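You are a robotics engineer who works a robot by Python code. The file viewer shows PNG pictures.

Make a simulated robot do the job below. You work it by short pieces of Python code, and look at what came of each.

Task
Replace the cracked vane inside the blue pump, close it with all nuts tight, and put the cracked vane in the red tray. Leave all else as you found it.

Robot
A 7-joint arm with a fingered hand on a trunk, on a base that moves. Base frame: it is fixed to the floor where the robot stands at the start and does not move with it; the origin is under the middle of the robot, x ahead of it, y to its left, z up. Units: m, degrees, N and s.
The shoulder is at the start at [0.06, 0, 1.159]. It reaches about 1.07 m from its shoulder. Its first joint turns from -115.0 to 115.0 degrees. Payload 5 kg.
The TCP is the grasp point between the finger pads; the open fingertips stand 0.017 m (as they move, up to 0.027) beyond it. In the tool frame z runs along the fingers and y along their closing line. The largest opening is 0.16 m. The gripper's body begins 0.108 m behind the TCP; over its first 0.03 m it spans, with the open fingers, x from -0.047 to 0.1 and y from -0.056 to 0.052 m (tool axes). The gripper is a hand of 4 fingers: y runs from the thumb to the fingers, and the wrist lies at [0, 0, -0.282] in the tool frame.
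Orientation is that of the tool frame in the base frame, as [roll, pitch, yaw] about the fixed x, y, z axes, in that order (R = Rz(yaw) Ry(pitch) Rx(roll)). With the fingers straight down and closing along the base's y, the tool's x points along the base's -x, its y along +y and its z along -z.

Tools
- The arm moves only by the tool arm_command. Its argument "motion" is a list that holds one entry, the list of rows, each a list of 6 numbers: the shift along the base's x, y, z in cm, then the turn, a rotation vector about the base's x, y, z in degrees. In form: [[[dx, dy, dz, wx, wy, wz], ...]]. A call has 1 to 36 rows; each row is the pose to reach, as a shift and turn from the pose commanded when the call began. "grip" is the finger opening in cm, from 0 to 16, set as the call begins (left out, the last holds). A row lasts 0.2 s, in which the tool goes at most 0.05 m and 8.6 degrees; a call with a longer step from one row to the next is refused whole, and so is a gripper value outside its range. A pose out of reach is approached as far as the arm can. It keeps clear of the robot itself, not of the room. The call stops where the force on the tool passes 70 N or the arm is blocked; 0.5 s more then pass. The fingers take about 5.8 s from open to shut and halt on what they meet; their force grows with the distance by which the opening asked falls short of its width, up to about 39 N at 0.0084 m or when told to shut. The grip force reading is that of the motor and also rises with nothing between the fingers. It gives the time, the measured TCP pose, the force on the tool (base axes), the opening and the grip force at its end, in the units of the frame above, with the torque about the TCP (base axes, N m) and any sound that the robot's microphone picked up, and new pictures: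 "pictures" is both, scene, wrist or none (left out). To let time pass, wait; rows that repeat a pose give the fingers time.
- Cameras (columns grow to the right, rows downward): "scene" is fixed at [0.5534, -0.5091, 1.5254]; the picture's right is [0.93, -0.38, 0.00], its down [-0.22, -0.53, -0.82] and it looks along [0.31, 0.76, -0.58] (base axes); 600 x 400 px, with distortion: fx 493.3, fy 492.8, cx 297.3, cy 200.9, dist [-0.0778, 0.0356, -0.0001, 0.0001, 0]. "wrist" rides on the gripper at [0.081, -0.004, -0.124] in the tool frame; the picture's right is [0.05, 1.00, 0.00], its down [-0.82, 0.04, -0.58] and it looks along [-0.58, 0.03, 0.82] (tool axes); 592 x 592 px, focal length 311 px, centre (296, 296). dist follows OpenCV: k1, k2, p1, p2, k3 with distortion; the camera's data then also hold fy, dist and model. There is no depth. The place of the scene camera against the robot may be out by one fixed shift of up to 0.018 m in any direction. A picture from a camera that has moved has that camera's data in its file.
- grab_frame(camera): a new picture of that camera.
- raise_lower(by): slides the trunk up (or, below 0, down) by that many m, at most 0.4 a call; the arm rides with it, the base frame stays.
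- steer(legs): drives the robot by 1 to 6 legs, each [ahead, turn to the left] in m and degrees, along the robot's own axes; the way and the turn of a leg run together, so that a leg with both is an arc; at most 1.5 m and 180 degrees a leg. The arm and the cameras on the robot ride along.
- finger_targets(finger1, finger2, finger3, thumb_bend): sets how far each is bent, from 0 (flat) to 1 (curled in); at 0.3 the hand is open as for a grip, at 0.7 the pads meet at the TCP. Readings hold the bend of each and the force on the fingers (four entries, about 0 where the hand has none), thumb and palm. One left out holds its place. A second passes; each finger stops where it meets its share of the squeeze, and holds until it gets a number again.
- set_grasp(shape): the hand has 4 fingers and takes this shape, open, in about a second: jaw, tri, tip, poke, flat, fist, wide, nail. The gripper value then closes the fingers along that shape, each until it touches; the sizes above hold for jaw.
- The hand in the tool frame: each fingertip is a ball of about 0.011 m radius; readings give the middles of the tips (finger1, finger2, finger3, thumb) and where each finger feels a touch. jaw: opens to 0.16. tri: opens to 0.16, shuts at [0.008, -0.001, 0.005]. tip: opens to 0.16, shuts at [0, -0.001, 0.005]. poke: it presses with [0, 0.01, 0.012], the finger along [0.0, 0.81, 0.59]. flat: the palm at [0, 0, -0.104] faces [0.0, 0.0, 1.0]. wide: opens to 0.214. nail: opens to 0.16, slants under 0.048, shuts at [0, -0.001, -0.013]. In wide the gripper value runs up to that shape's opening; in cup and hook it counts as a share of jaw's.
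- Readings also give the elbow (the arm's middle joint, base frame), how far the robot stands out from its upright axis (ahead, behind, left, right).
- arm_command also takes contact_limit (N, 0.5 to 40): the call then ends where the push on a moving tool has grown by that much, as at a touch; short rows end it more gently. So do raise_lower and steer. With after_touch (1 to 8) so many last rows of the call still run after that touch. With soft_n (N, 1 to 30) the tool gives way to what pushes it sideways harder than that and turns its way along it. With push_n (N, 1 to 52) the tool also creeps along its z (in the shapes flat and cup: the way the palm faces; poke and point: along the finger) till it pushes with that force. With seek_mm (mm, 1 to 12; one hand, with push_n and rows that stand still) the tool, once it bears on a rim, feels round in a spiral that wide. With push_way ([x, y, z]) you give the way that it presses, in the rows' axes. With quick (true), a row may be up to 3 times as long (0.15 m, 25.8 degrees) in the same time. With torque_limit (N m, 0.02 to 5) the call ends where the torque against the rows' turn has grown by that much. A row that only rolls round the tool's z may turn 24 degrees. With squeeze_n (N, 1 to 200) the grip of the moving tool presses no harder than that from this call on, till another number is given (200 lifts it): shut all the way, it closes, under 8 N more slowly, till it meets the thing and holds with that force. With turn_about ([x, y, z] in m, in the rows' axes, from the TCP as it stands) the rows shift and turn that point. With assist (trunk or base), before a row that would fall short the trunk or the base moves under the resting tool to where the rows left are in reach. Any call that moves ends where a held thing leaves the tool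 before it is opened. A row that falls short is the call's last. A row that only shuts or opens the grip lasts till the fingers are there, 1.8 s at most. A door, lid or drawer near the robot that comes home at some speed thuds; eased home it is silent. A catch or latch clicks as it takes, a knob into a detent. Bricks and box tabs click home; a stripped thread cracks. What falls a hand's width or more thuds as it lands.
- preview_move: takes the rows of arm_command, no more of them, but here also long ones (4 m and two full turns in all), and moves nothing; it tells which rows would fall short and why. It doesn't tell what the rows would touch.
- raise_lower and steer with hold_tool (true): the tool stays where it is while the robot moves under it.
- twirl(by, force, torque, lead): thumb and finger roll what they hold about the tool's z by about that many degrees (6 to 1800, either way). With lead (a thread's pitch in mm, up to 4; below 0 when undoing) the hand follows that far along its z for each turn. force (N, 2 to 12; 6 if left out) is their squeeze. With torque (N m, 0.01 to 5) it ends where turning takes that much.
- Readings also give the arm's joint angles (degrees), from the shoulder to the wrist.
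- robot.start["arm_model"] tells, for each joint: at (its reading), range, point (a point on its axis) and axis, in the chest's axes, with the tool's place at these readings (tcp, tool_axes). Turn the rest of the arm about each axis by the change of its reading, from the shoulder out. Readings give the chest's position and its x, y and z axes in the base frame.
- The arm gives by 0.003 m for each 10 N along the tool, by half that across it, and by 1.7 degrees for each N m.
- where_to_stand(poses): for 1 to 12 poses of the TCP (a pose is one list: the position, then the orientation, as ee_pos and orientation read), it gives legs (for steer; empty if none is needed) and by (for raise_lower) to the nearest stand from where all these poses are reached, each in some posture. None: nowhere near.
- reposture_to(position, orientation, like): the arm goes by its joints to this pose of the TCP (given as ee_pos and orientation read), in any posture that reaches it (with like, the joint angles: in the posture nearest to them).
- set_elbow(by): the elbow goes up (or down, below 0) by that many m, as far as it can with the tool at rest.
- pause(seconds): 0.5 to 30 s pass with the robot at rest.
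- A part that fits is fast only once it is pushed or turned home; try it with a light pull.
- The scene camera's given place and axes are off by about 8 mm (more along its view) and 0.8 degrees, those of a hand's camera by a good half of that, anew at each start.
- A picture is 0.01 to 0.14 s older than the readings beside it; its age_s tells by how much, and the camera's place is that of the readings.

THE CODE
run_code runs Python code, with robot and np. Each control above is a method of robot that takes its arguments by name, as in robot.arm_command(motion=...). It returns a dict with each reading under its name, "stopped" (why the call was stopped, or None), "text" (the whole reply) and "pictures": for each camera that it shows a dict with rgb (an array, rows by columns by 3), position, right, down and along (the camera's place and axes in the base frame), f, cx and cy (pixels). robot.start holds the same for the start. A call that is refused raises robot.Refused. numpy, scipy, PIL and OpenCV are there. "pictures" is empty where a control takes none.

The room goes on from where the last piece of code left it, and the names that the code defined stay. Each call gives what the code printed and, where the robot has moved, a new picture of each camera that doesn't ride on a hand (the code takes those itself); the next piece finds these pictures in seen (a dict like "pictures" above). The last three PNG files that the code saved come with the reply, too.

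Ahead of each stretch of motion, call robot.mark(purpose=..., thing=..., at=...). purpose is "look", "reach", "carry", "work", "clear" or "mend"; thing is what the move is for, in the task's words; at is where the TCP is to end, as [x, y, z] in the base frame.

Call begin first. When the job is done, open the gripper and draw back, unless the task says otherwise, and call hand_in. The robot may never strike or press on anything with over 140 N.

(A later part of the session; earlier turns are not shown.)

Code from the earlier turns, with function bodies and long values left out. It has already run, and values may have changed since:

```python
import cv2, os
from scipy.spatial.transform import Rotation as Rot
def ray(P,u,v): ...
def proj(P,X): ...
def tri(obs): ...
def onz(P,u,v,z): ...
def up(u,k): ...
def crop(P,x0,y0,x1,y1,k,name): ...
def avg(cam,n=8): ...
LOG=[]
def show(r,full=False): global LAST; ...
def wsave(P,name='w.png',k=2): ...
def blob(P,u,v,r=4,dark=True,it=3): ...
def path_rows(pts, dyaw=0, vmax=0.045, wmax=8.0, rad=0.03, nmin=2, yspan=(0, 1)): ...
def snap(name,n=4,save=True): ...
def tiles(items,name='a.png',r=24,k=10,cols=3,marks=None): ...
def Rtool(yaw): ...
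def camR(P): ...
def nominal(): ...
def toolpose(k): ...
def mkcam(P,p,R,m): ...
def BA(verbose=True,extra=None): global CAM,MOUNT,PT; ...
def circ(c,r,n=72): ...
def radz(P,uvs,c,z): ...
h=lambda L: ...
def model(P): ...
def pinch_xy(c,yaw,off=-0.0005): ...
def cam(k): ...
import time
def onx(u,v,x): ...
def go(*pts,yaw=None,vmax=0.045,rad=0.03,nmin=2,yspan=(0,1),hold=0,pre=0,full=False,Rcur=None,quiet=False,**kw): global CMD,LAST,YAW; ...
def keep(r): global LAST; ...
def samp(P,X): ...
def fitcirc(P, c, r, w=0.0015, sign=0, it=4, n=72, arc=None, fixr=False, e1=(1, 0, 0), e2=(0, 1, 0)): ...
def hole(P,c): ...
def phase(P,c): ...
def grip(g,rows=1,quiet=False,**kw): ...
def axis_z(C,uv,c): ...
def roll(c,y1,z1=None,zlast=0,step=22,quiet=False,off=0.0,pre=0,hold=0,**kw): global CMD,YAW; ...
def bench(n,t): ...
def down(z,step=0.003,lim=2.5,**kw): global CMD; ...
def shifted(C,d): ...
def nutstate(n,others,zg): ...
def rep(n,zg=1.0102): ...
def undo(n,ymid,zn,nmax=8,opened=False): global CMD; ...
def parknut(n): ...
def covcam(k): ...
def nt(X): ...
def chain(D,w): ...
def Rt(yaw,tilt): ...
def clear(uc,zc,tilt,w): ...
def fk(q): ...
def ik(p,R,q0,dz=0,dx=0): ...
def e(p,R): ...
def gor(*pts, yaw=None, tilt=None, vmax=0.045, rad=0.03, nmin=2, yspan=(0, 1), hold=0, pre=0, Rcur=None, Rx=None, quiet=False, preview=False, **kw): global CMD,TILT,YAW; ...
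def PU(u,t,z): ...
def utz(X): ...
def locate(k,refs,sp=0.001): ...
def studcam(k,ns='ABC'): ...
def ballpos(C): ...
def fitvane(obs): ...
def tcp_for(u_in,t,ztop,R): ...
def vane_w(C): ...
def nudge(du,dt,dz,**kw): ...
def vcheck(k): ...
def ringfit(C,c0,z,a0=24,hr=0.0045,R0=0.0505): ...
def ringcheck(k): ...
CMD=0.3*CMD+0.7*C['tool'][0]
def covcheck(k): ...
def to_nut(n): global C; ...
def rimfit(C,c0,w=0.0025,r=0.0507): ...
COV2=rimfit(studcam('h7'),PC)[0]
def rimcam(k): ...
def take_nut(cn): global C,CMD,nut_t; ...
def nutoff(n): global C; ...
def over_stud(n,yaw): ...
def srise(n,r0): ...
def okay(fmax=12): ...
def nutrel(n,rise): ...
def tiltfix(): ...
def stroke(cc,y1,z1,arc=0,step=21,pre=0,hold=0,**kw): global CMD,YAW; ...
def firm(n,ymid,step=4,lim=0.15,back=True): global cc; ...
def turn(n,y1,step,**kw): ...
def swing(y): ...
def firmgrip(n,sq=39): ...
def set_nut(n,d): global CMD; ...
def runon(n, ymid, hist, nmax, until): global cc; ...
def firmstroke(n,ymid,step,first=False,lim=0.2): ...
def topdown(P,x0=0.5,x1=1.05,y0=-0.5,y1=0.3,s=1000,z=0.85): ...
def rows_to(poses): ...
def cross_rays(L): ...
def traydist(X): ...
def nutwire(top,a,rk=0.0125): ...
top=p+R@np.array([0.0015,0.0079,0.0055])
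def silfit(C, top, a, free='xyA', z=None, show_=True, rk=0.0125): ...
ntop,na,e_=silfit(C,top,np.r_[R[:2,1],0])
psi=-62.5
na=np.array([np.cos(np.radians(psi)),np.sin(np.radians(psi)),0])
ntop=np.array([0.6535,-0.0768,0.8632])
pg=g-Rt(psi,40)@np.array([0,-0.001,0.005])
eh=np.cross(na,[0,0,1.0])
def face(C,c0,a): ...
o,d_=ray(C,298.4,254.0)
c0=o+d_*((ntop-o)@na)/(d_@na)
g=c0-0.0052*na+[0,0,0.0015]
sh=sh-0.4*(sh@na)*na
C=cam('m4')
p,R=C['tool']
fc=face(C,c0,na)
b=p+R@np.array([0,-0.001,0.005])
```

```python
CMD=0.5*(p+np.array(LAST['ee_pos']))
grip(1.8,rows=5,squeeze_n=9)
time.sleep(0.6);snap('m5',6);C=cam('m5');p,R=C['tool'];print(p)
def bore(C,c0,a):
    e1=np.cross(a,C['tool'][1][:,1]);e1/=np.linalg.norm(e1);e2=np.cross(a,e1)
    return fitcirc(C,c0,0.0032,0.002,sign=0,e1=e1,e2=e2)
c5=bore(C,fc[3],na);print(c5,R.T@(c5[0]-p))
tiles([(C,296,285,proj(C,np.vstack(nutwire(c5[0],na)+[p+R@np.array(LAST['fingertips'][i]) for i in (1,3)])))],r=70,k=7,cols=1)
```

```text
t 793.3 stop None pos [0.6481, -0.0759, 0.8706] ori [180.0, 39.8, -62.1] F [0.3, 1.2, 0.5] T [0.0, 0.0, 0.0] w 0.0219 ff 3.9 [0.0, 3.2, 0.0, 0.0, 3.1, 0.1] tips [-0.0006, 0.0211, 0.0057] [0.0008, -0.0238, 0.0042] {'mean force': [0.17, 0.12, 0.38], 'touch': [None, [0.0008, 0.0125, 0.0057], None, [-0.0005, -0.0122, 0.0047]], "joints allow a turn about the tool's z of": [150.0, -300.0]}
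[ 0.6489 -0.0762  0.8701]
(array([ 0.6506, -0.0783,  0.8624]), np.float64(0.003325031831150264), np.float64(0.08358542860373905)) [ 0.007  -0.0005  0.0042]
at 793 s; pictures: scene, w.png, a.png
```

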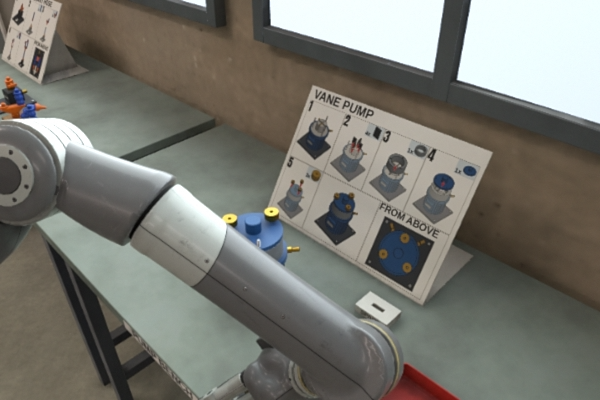

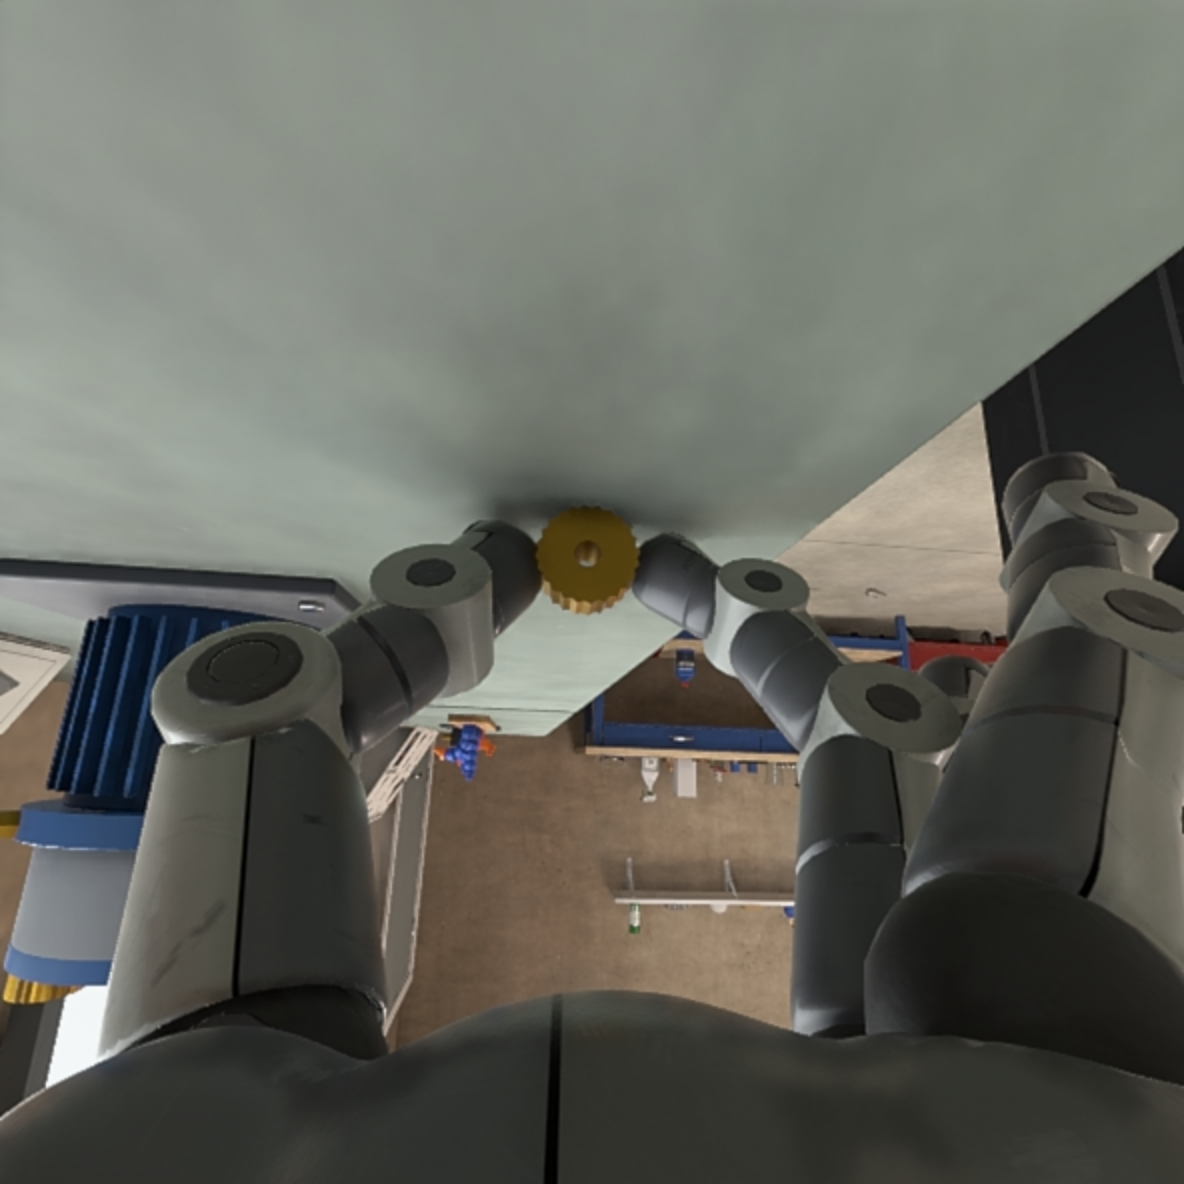

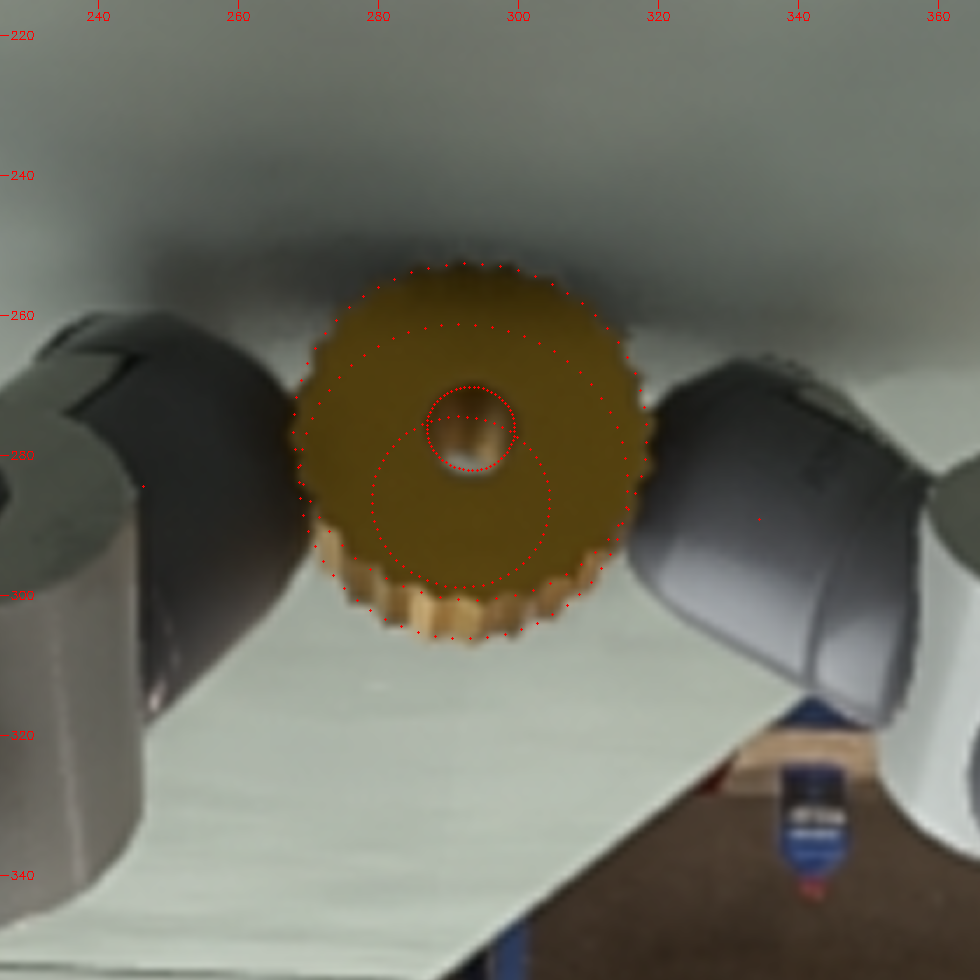

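```python
r=robot.grab_frame(camera='wrist');print(r['text'][:900])
print([(l['t'],l['gripper_width'],l['finger_force']) for l in LOG if 0.865<l['ee_pos'][2]<0.875 and 0.019<l['gripper_width']<0.026])
```

```text
taken
[(138.9, 0.0217, 8.2), (252.6, 0.0225, 8.6), (363.7, 0.023, 7.7), (507.4, 0.0214, 8.9), (650.6, 0.0228, 8.8), (793.3, 0.0219, 3.9)]
at 793 s; pictures: none, as the robot has not moved
```

```python
nut_t=R.T@(c5[0]-p);ax_t=R.T@na;print(nut_t,ax_t)
robot.mark(purpose='carry',thing='nut',at=[*PT['A'][:2],1.012])
gor(CMD+[0,0,0.015],vmax=0.008)
time.sleep(0.6);snap('m6',6,False);C=cam('m6');p,R=C['tool']
c6=bore(C,p+R@nut_t,R@ax_t);print(c6,R.T@(c6[0]-p))
tiles([(C,296,285,proj(C,np.vstack(nutwire(p+R@nut_t,R@ax_t))))],r=50,k=9,cols=1)
```

```text
[ 0.007  -0.0005  0.0042] [ 0.7674  0.0075 -0.6412]
t 794.2 stop None pos [0.6493, -0.0759, 0.886] ori [180.0, 39.8, -62.1] F [-0.8, -0.2, -0.3] T [0.02, -0.01, 0.02] w 0.0218 ff 4.0 [0.0, 3.0, 0.1, 0.1, 2.9, 0.1] tips [-0.0006, 0.0211, 0.0057] [0.0008, -0.0238, 0.0042] {'touch': [None, [-0.0004, 0.0124, 0.0055], None, [0.0003, -0.0135, 0.0054]], "joints allow a turn about the tool's z of": [150.0, -300.0]}
  read-cmd mm [0.5 0.  1.1] [-0.5, 44.6, -35.0, 85.1, 0.9, 119.6, 67.6]
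(array([ 0.6513, -0.0788,  0.8776]), np.float64(0.0033214734648627903), np.float64(0.0828331095842241)) [ 0.0071 -0.0005  0.0044]
at 794 s; pictures: scene, a.png
```

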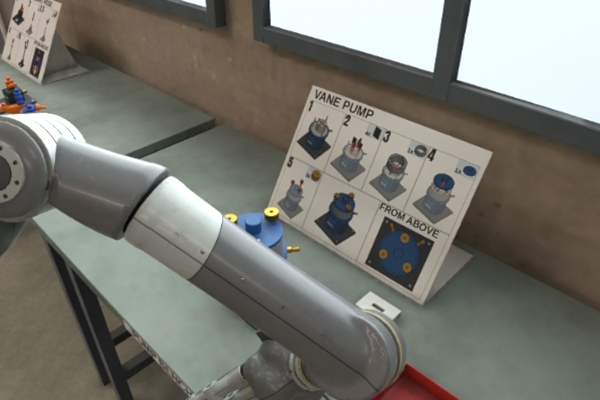

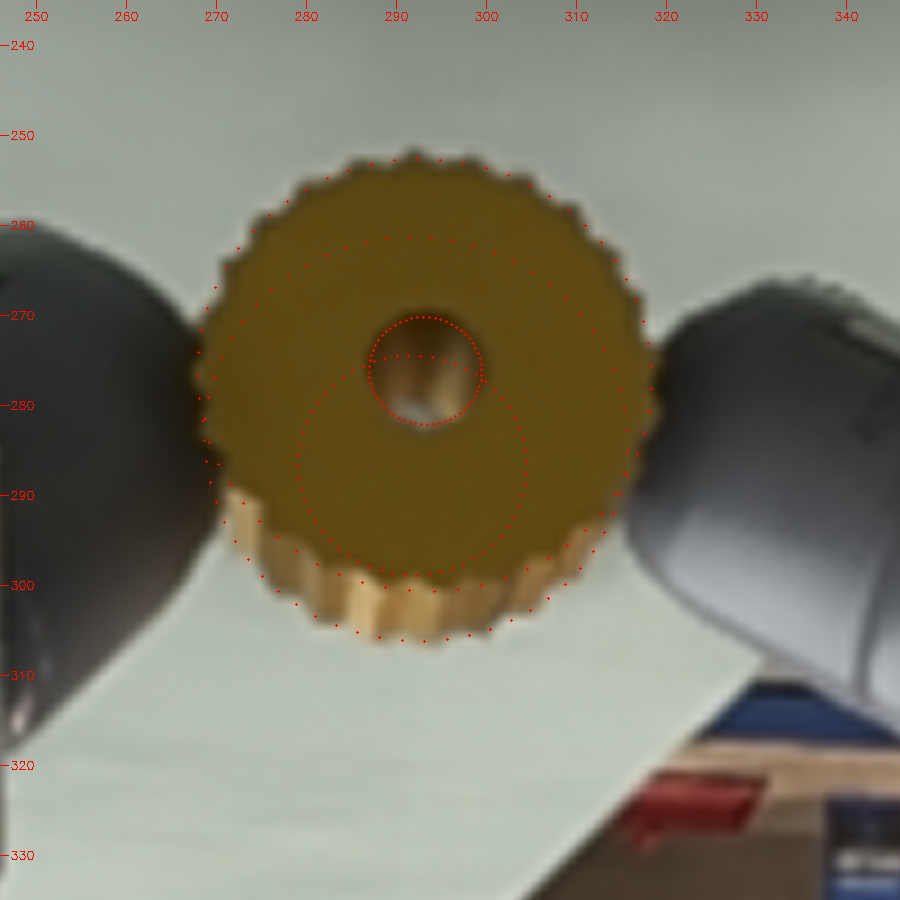

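```python
gor([0.668,-0.062,0.912],[0.69,-0.035,0.93],yaw=84,tilt=-50,rad=0.02,preview=True)
gor([0.668,-0.062,0.912],[0.69,-0.035,0.93],yaw=84,tilt=-50,rad=0.02)
time.sleep(0.3);snap('m7',5);C=cam('m7');p,R=C['tool']
c7=bore(C,p+R@nut_t,R@ax_t);print(c7,R.T@(c7[0]-p),R@ax_t)
tiles([(C,296,285,proj(C,np.vstack(nutwire(p+R@nut_t,R@ax_t))))],r=50,k=9,cols=1)
```

```text
every row is in reach
fingertips at the last pose, as now bent (base frame): [[0.797, -0.027, 0.954], [0.711, -0.032, 0.926], [0.793, -0.066, 0.908], [0.666, -0.029, 0.927]]
t 800.6 stop None pos [0.6899, -0.0349, 0.929] ori [179.6, -50.2, 84.5] F [0.4, 0.4, -1.0] T [0.02, -0.01, 0.02] w 0.0212 ff 3.6 [0.0, 3.8, 0.1, 0.0, 3.8, 0.1] tips [-0.0006, 0.0211, 0.0057] [0.0008, -0.0238, 0.0042] {'touch': [None, [0.0005, 0.0124, 0.0056], None, [-0.0002, -0.013, 0.0049]], "joints allow a turn about the tool's z of": [300.0, -170.0]}
  read-cmd mm [-0.1  0.1 -1. ] [21.7, 32.0, -6.5, 97.3, 20.7, 96.5, -73.3]
(array([ 0.6899, -0.0273,  0.9323]), np.float64(0.0031065738526272176), np.float64(0.04242950461892615)) [ 0.0072 -0.0004  0.0045] [ 0.0041 -0.0009  1.    ]
at 801 s; pictures: scene, w.png, a.png
```

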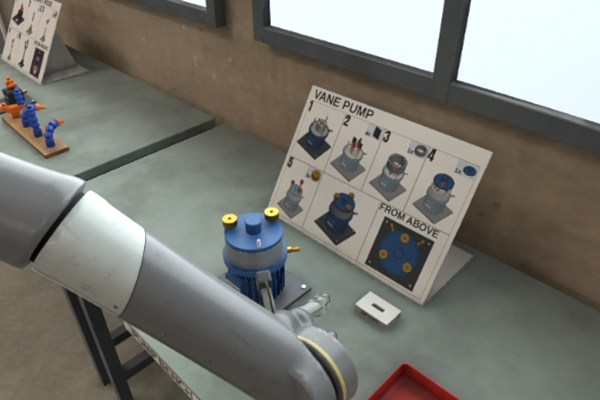

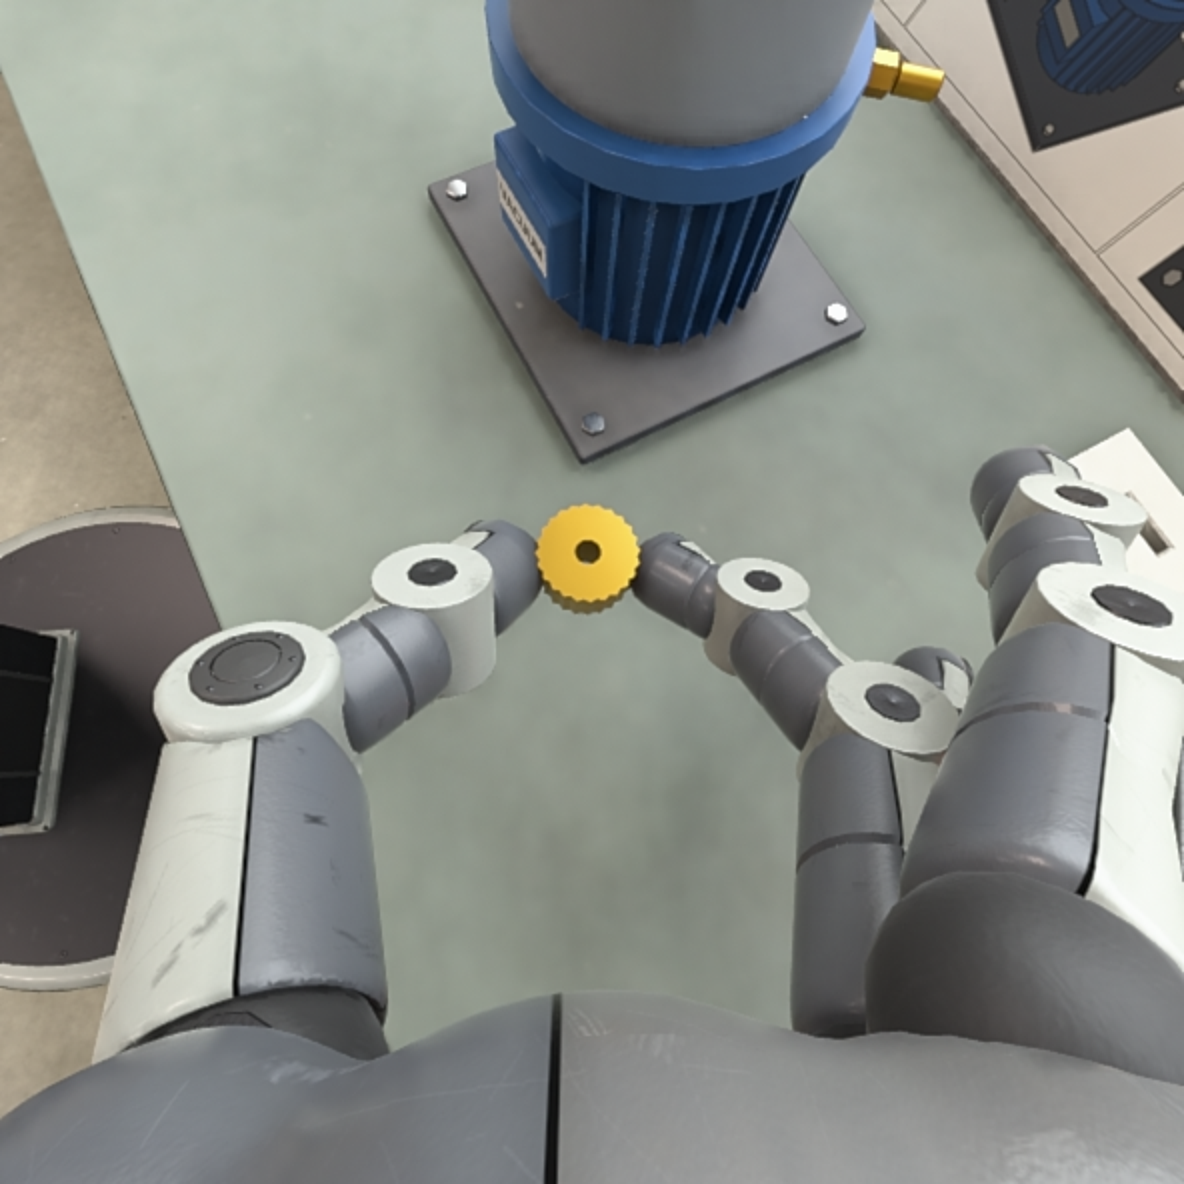

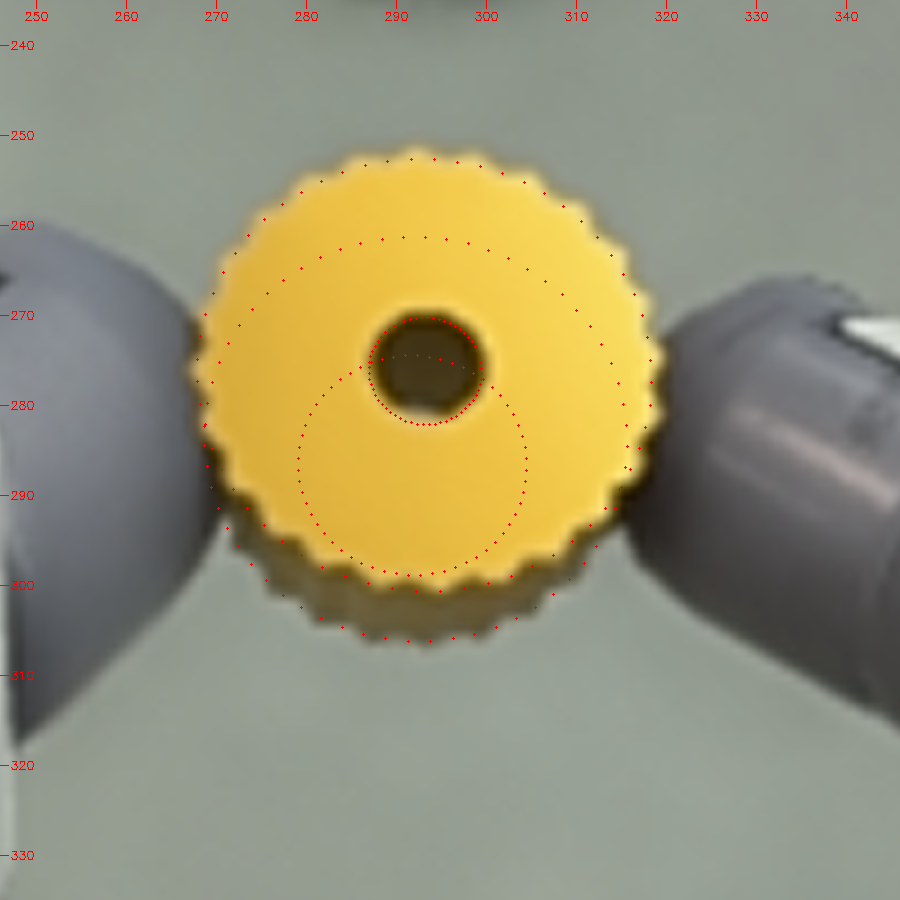

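```python
nut_t=R.T@(c7[0]-p)
a=PT['A']+[0.0003,0.0008,0.0215]-Rt(84,-51.3)@nut_t;print(a)
robot.mark(purpose='carry',thing='nut',at=[*a[:2],1.012])
gor([0.70,0.0,1.05],[*a[:2],1.052],a,tilt=-51.3,rad=0.04,vmax=0.03,hold=2)
d=nutoff('A');p,R=C['tool']
t_=np.linspace(0,2*np.pi,120);ring_=np.c_[COV2[0]+0.0507*np.cos(t_),COV2[1]+0.0507*np.sin(t_),0*t_+0.9915]
for n in 'BC': print(n,np.round((hole(C,PT[n])[1]-PT[n])*1e3,2))
tiles([(C,296,200,proj(C,np.vstack([ring_,PT['B'],PT['C'],PT['A']+[0,0,d[2]]])))],r=140,k=4,cols=1)
```

```text
[0.7231 0.0815 1.0285]
t 803.1 stop None pos [0.7247, 0.0799, 1.0274] ori [179.7, -51.2, 84.4] F [-0.3, 0.5, -0.3] T [0.01, -0.02, 0.01] w 0.0212 ff 3.8 [0.1, 3.8, 0.0, 0.0, 3.7, 0.1] tips [-0.0006, 0.0211, 0.0057] [0.0008, -0.0238, 0.0042] {'mean force': [-0.06, 0.32, -1.07], 'touch': [None, [-0.0004, 0.0121, 0.0064], None, [0.0001, -0.0132, 0.0049]], "joints allow a turn about the tool's z of": [280.0, -180.0]}
  read-cmd mm [ 1.6 -1.6 -1.1] [10.8, 24.5, -5.2, 94.0, 24.8, 95.6, -57.5]
rim (115, 0.13) nut-stud mm [ 0.56 -3.07 20.2 ] by model [ 0.84 -3.05 20.2 ] [179.7, -51.2, 84.4] [-0.3, 0.5, -0.3]
B [-0.02 -0.62  0.  ]
C [-0.23 -0.52  0.  ]
at 803 s; pictures: scene, w.png, a.png
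```

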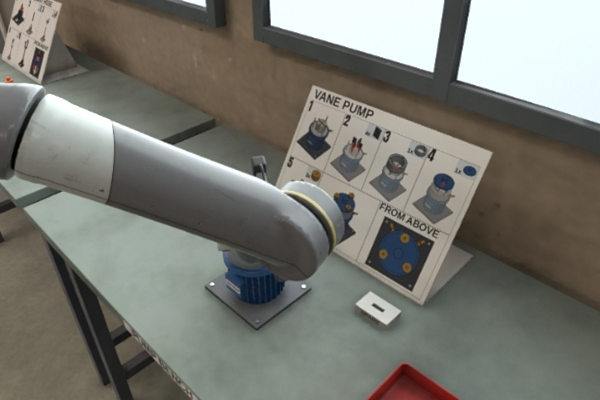

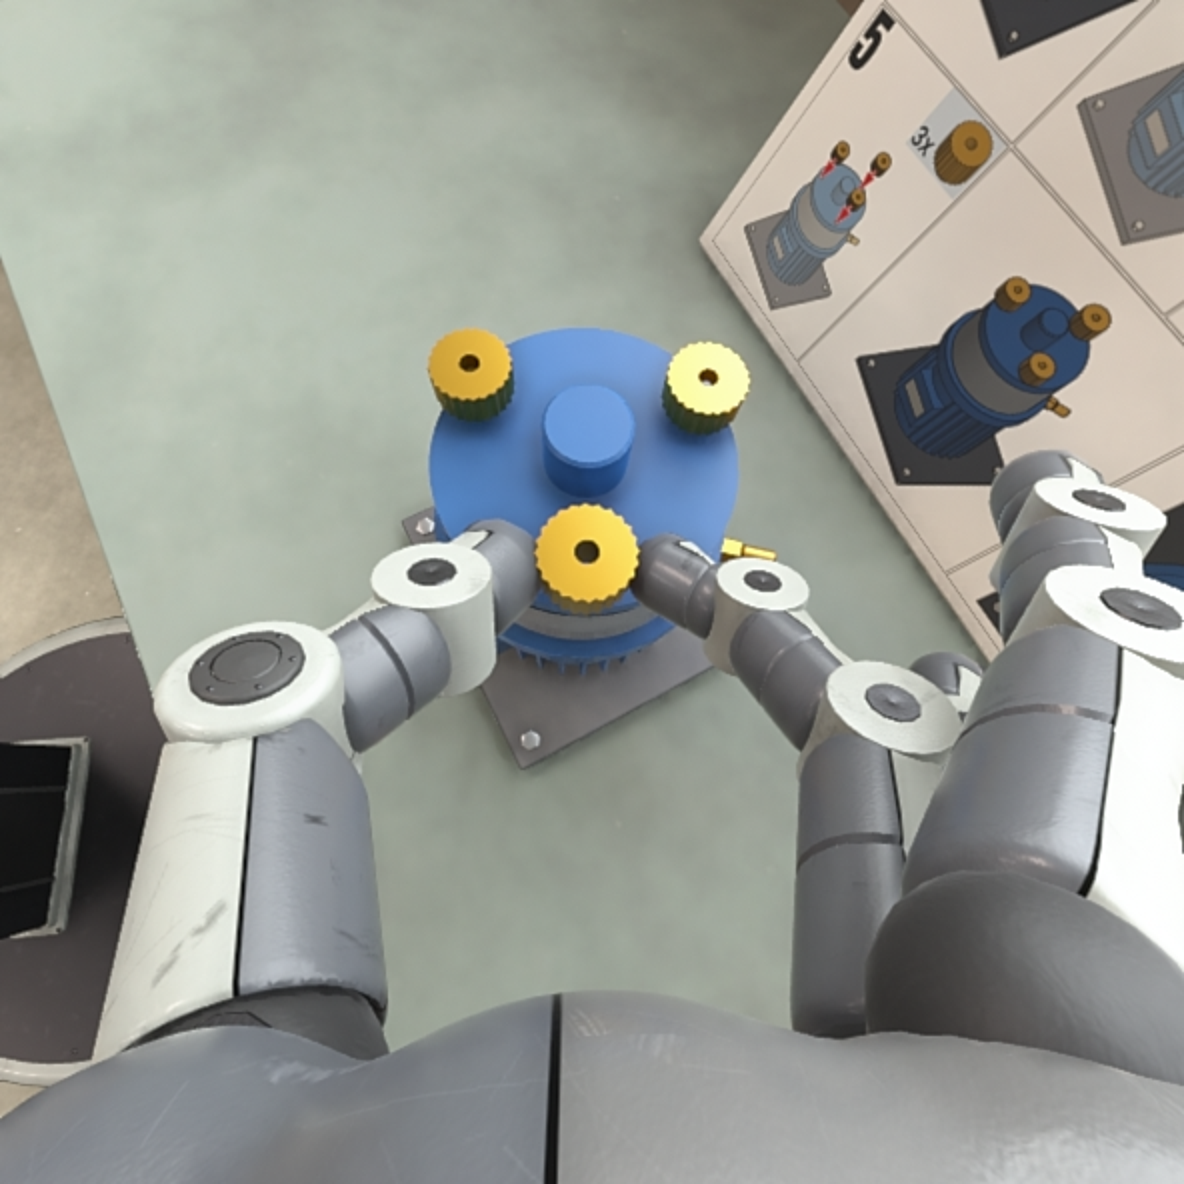

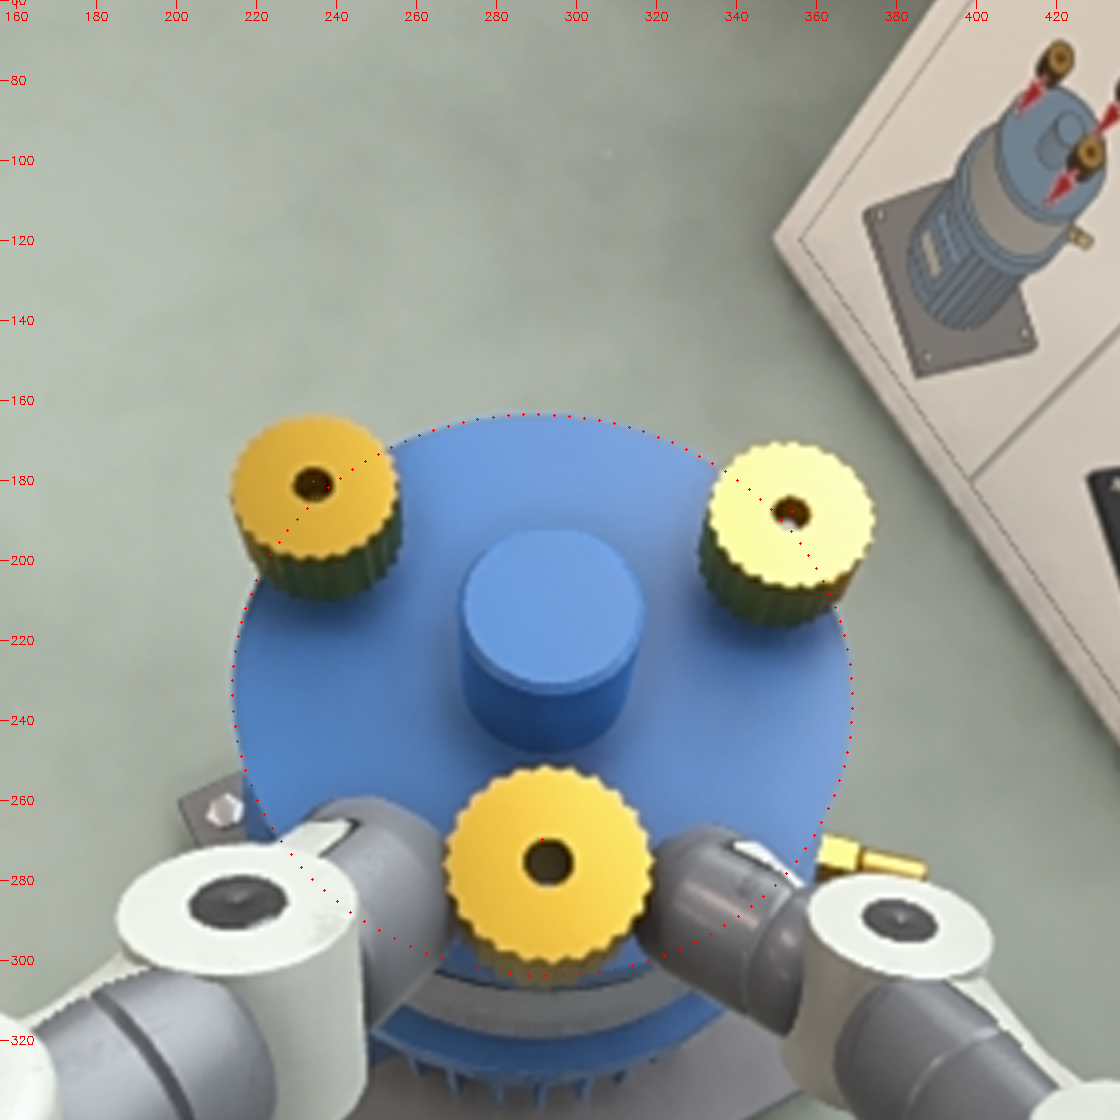

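```python
gor(CMD+np.r_[-0.85*d[:2],0.0162-d[2]],nmin=2,hold=1,quiet=True);d=nutoff('A')
for n in 'BC': print(n,np.round((hole(C,PT[n])[1]-PT[n])*1e3,2))
p,R=C['tool'];print(p,R@ax_t)
tiles([(C,296,270,proj(C,np.vstack([ring_,PT['A']+[0,0,d[2]]]+nutwire(PT['A']+d,np.array([0,0,1.0])))))],r=60,k=8,cols=1)
```

```text
rim (136, 0.17) nut-stud mm [-0.29  1.83 15.29] by model [-0.01  1.89 15.29] [179.7, -51.2, 84.4] [-0.1, 0.1, -0.9]
B [ 0.06 -0.51  0.  ]
C [-0.23 -0.31  0.  ]
[0.7228 0.0826 1.0223] [ 0.0029 -0.0189  0.9998]
at 804 s; pictures: scene, w.png, a.png
```

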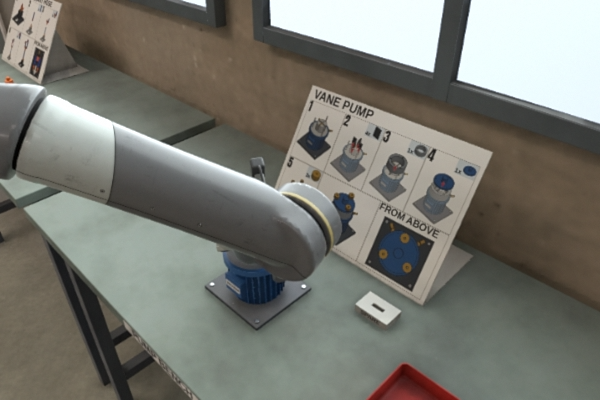

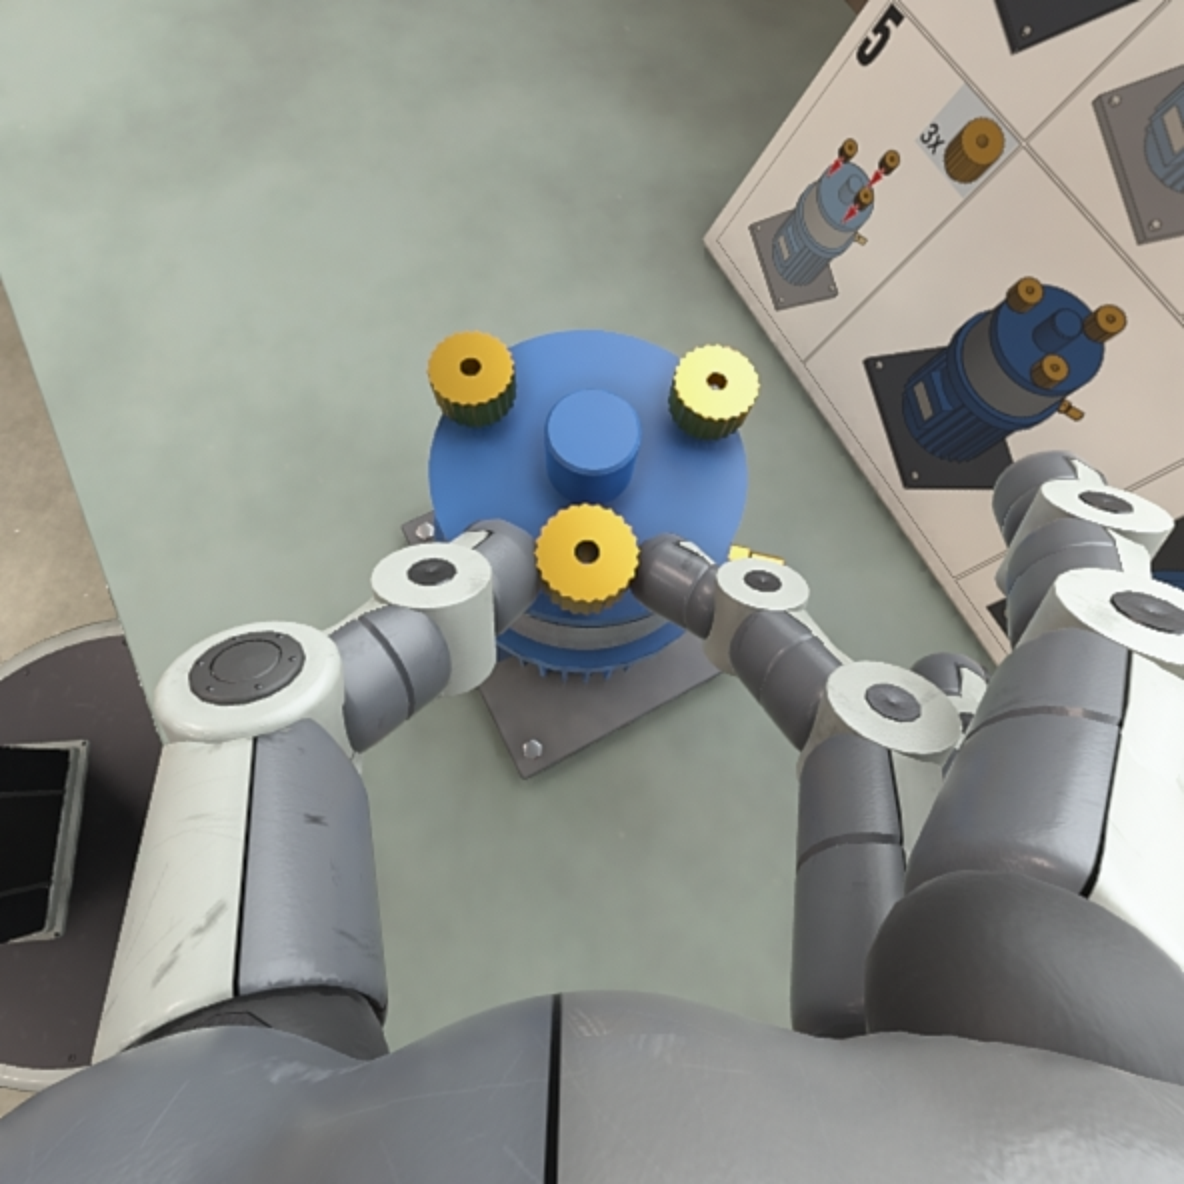

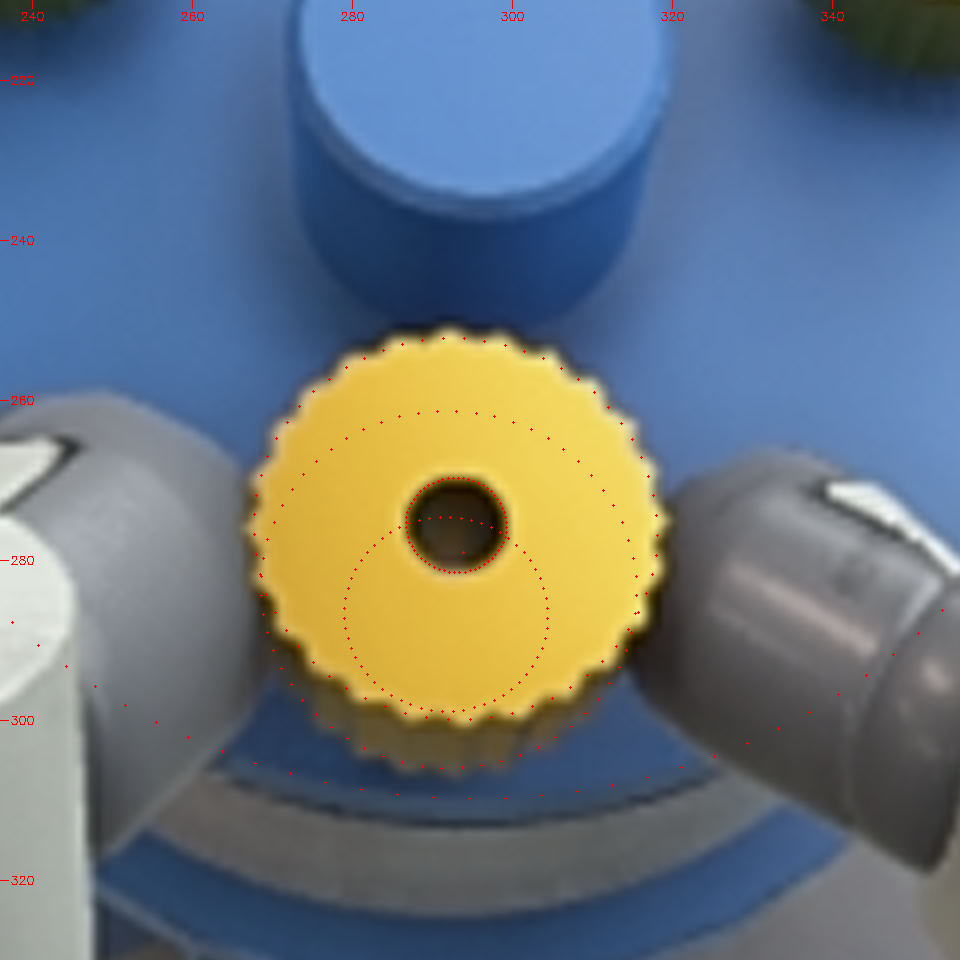

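```python
gor(CMD+np.r_[-0.8*d[:2],-0.0003],nmin=3,hold=1,quiet=True);d=nutoff('A')
if np.linalg.norm(d[:2]-[0,-0.0002])<0.0009:
    p1=CMD+np.r_[-0.5*(d[:2]-[0,-0.0002]),-0.0007]
    r=gor(p1,p1+[0,0,0.0035-d[2]],vmax=0.0015,rad=0.0004,contact_limit=2.5)
    if r['stopped']:CMD[2]=r['ee_pos'][2]
    d=nutoff('A')
tiles([(C,296,270,proj(C,np.vstack([ring_,PT['A']+[0,0,d[2]]]+nutwire(PT['A']+d,np.array([0,0,1.0])))))],r=60,k=8,cols=1)
```

```text
rim (117, 0.17) nut-stud mm [ 0.05 -1.47 16.74] by model [ 0.29 -1.45 16.74] [179.7, -51.2, 84.4] [0.1, -0.1, -0.9]
at 805 s; pictures: scene, w.png, a.png
```

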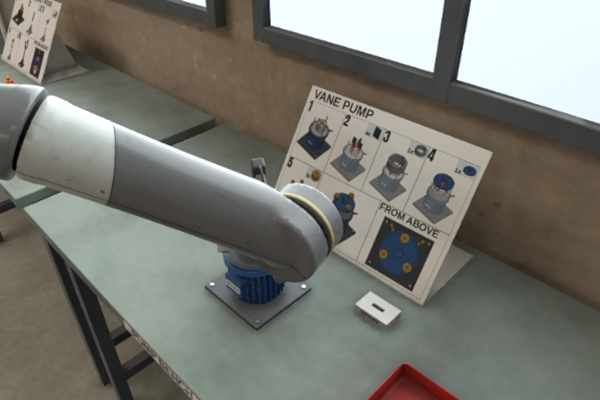

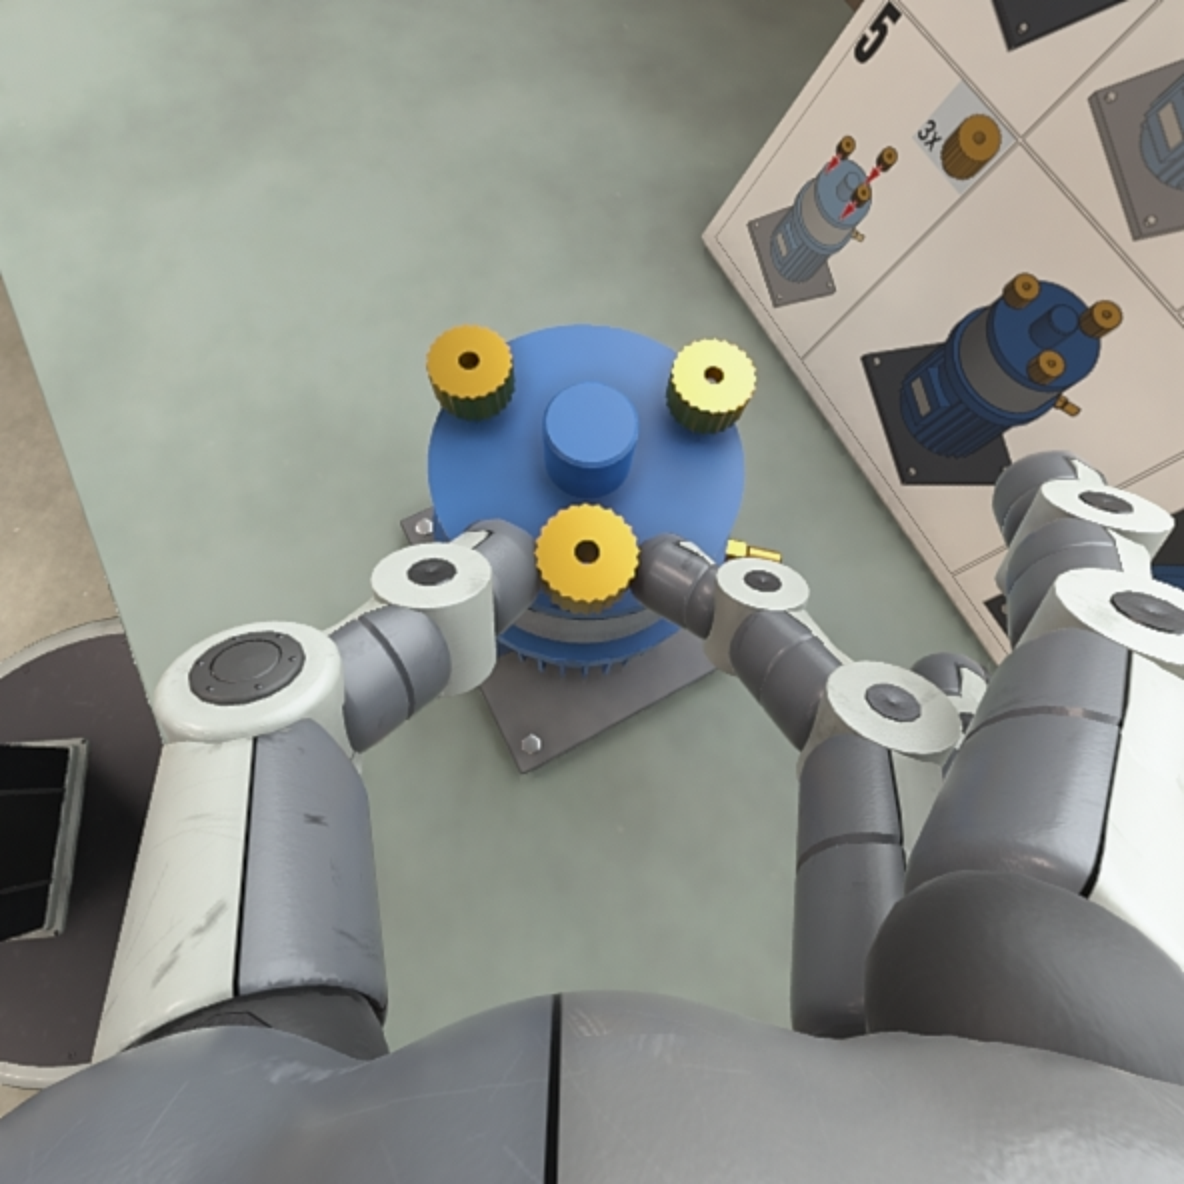

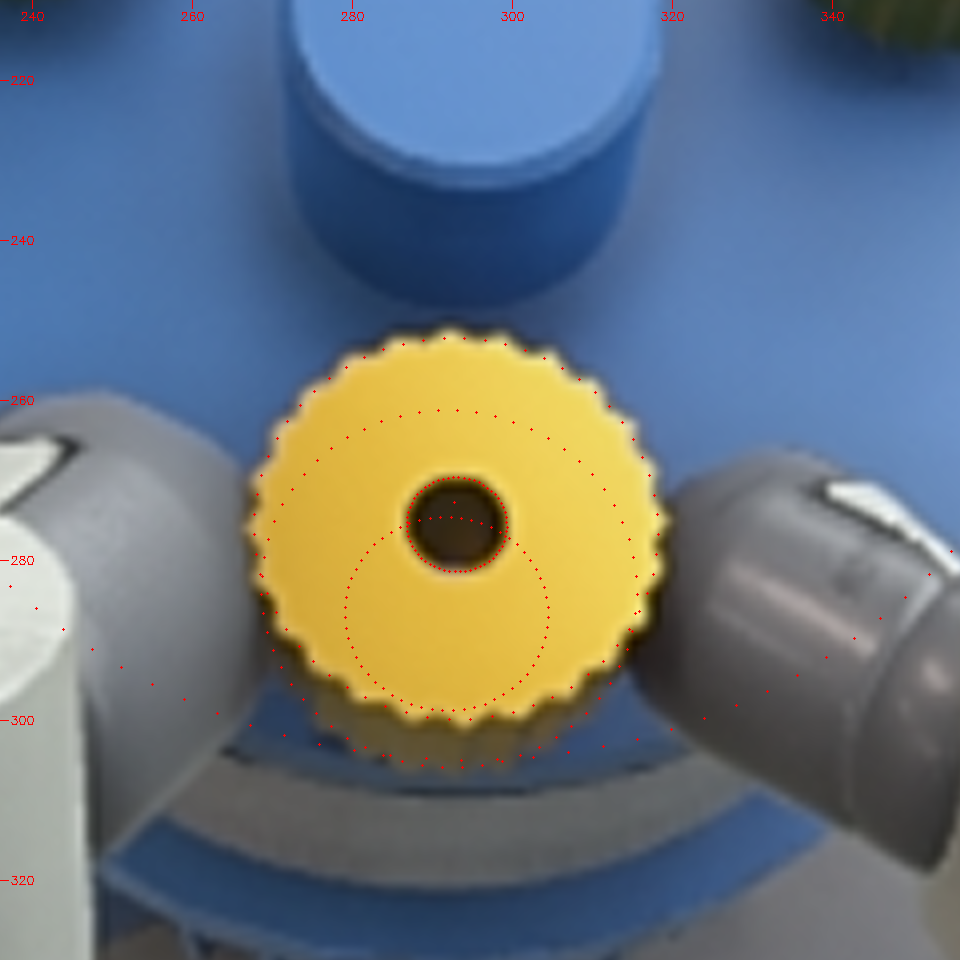

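```python
r=keep(robot.arm_command(motion=[[[0,0.24,0.12,0,0,0],[0,0.19,0.04,0,0,0],[0,0.14,-0.04,0,0,0],[0,0.14,-0.04,0,0,0]]]));CMD=CMD+[0,0.0014,-0.0004]
d=nutoff('A')
if np.linalg.norm(d[:2]-[0,-0.0002])<0.0009:
    r=gor(CMD+[0,0,0.0035-d[2]],vmax=0.0015,contact_limit=2.5)
    if r['stopped']:CMD[2]=r['ee_pos'][2]
    d=nutoff('A')
tiles([(C,296,270,proj(C,np.vstack([ring_,PT['A']+[0,0,d[2]]]+nutwire(PT['A']+d,np.array([0,0,1.0])))))],r=60,k=8,cols=1)
```

```text
rim (83, 0.18) nut-stud mm [ 0.13  0.2  17.75] by model [ 0.39  0.23 17.75] [179.7, -51.2, 84.4] [0.3, 0.4, 0.2]
t 808.8 stop stopped in row 13: the force on the tool changed by as much as was asked; the commanded pose now lies on the row's line, as far along as the tool got pos [0.7221, 0.0843, 1.0111] ori [179.9, -51.3, 84.1] F [0.4, -0.2, -0.1] T [0.01, 0.05, 0.01] w 0.0211 ff 6.7 [0.0, 5.9, 0.1, 0.0, 8.0, 0.0] tips [-0.0006, 0.0211, 0.0057] [-0.0001, -0.0231, 0.0038] {'touch': [None, [-0.0008, 0.0119, 0.0061], None, [-0.0025, -0.0183, 0.0096]], "joints allow a turn about the tool's z of": [280.0, -180.0], 'stopped in row 13': "the force on the tool changed by as much as was asked; the commanded pose now lies on the row's line, as far along as the tool got"}
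  read-cmd mm [-0.7  0.2  1.5] [10.6, 25.3, -5.0, 95.4, 26.1, 93.7, -58.1]
rim (109, 0.13) nut-stud mm [-0.27 -0.84  4.44] by model [-0.19 -0.14  4.44] [179.9, -51.3, 84.1] [0.4, -0.2, -0.1]
at 809 s; pictures: scene, w.png, a.png
```

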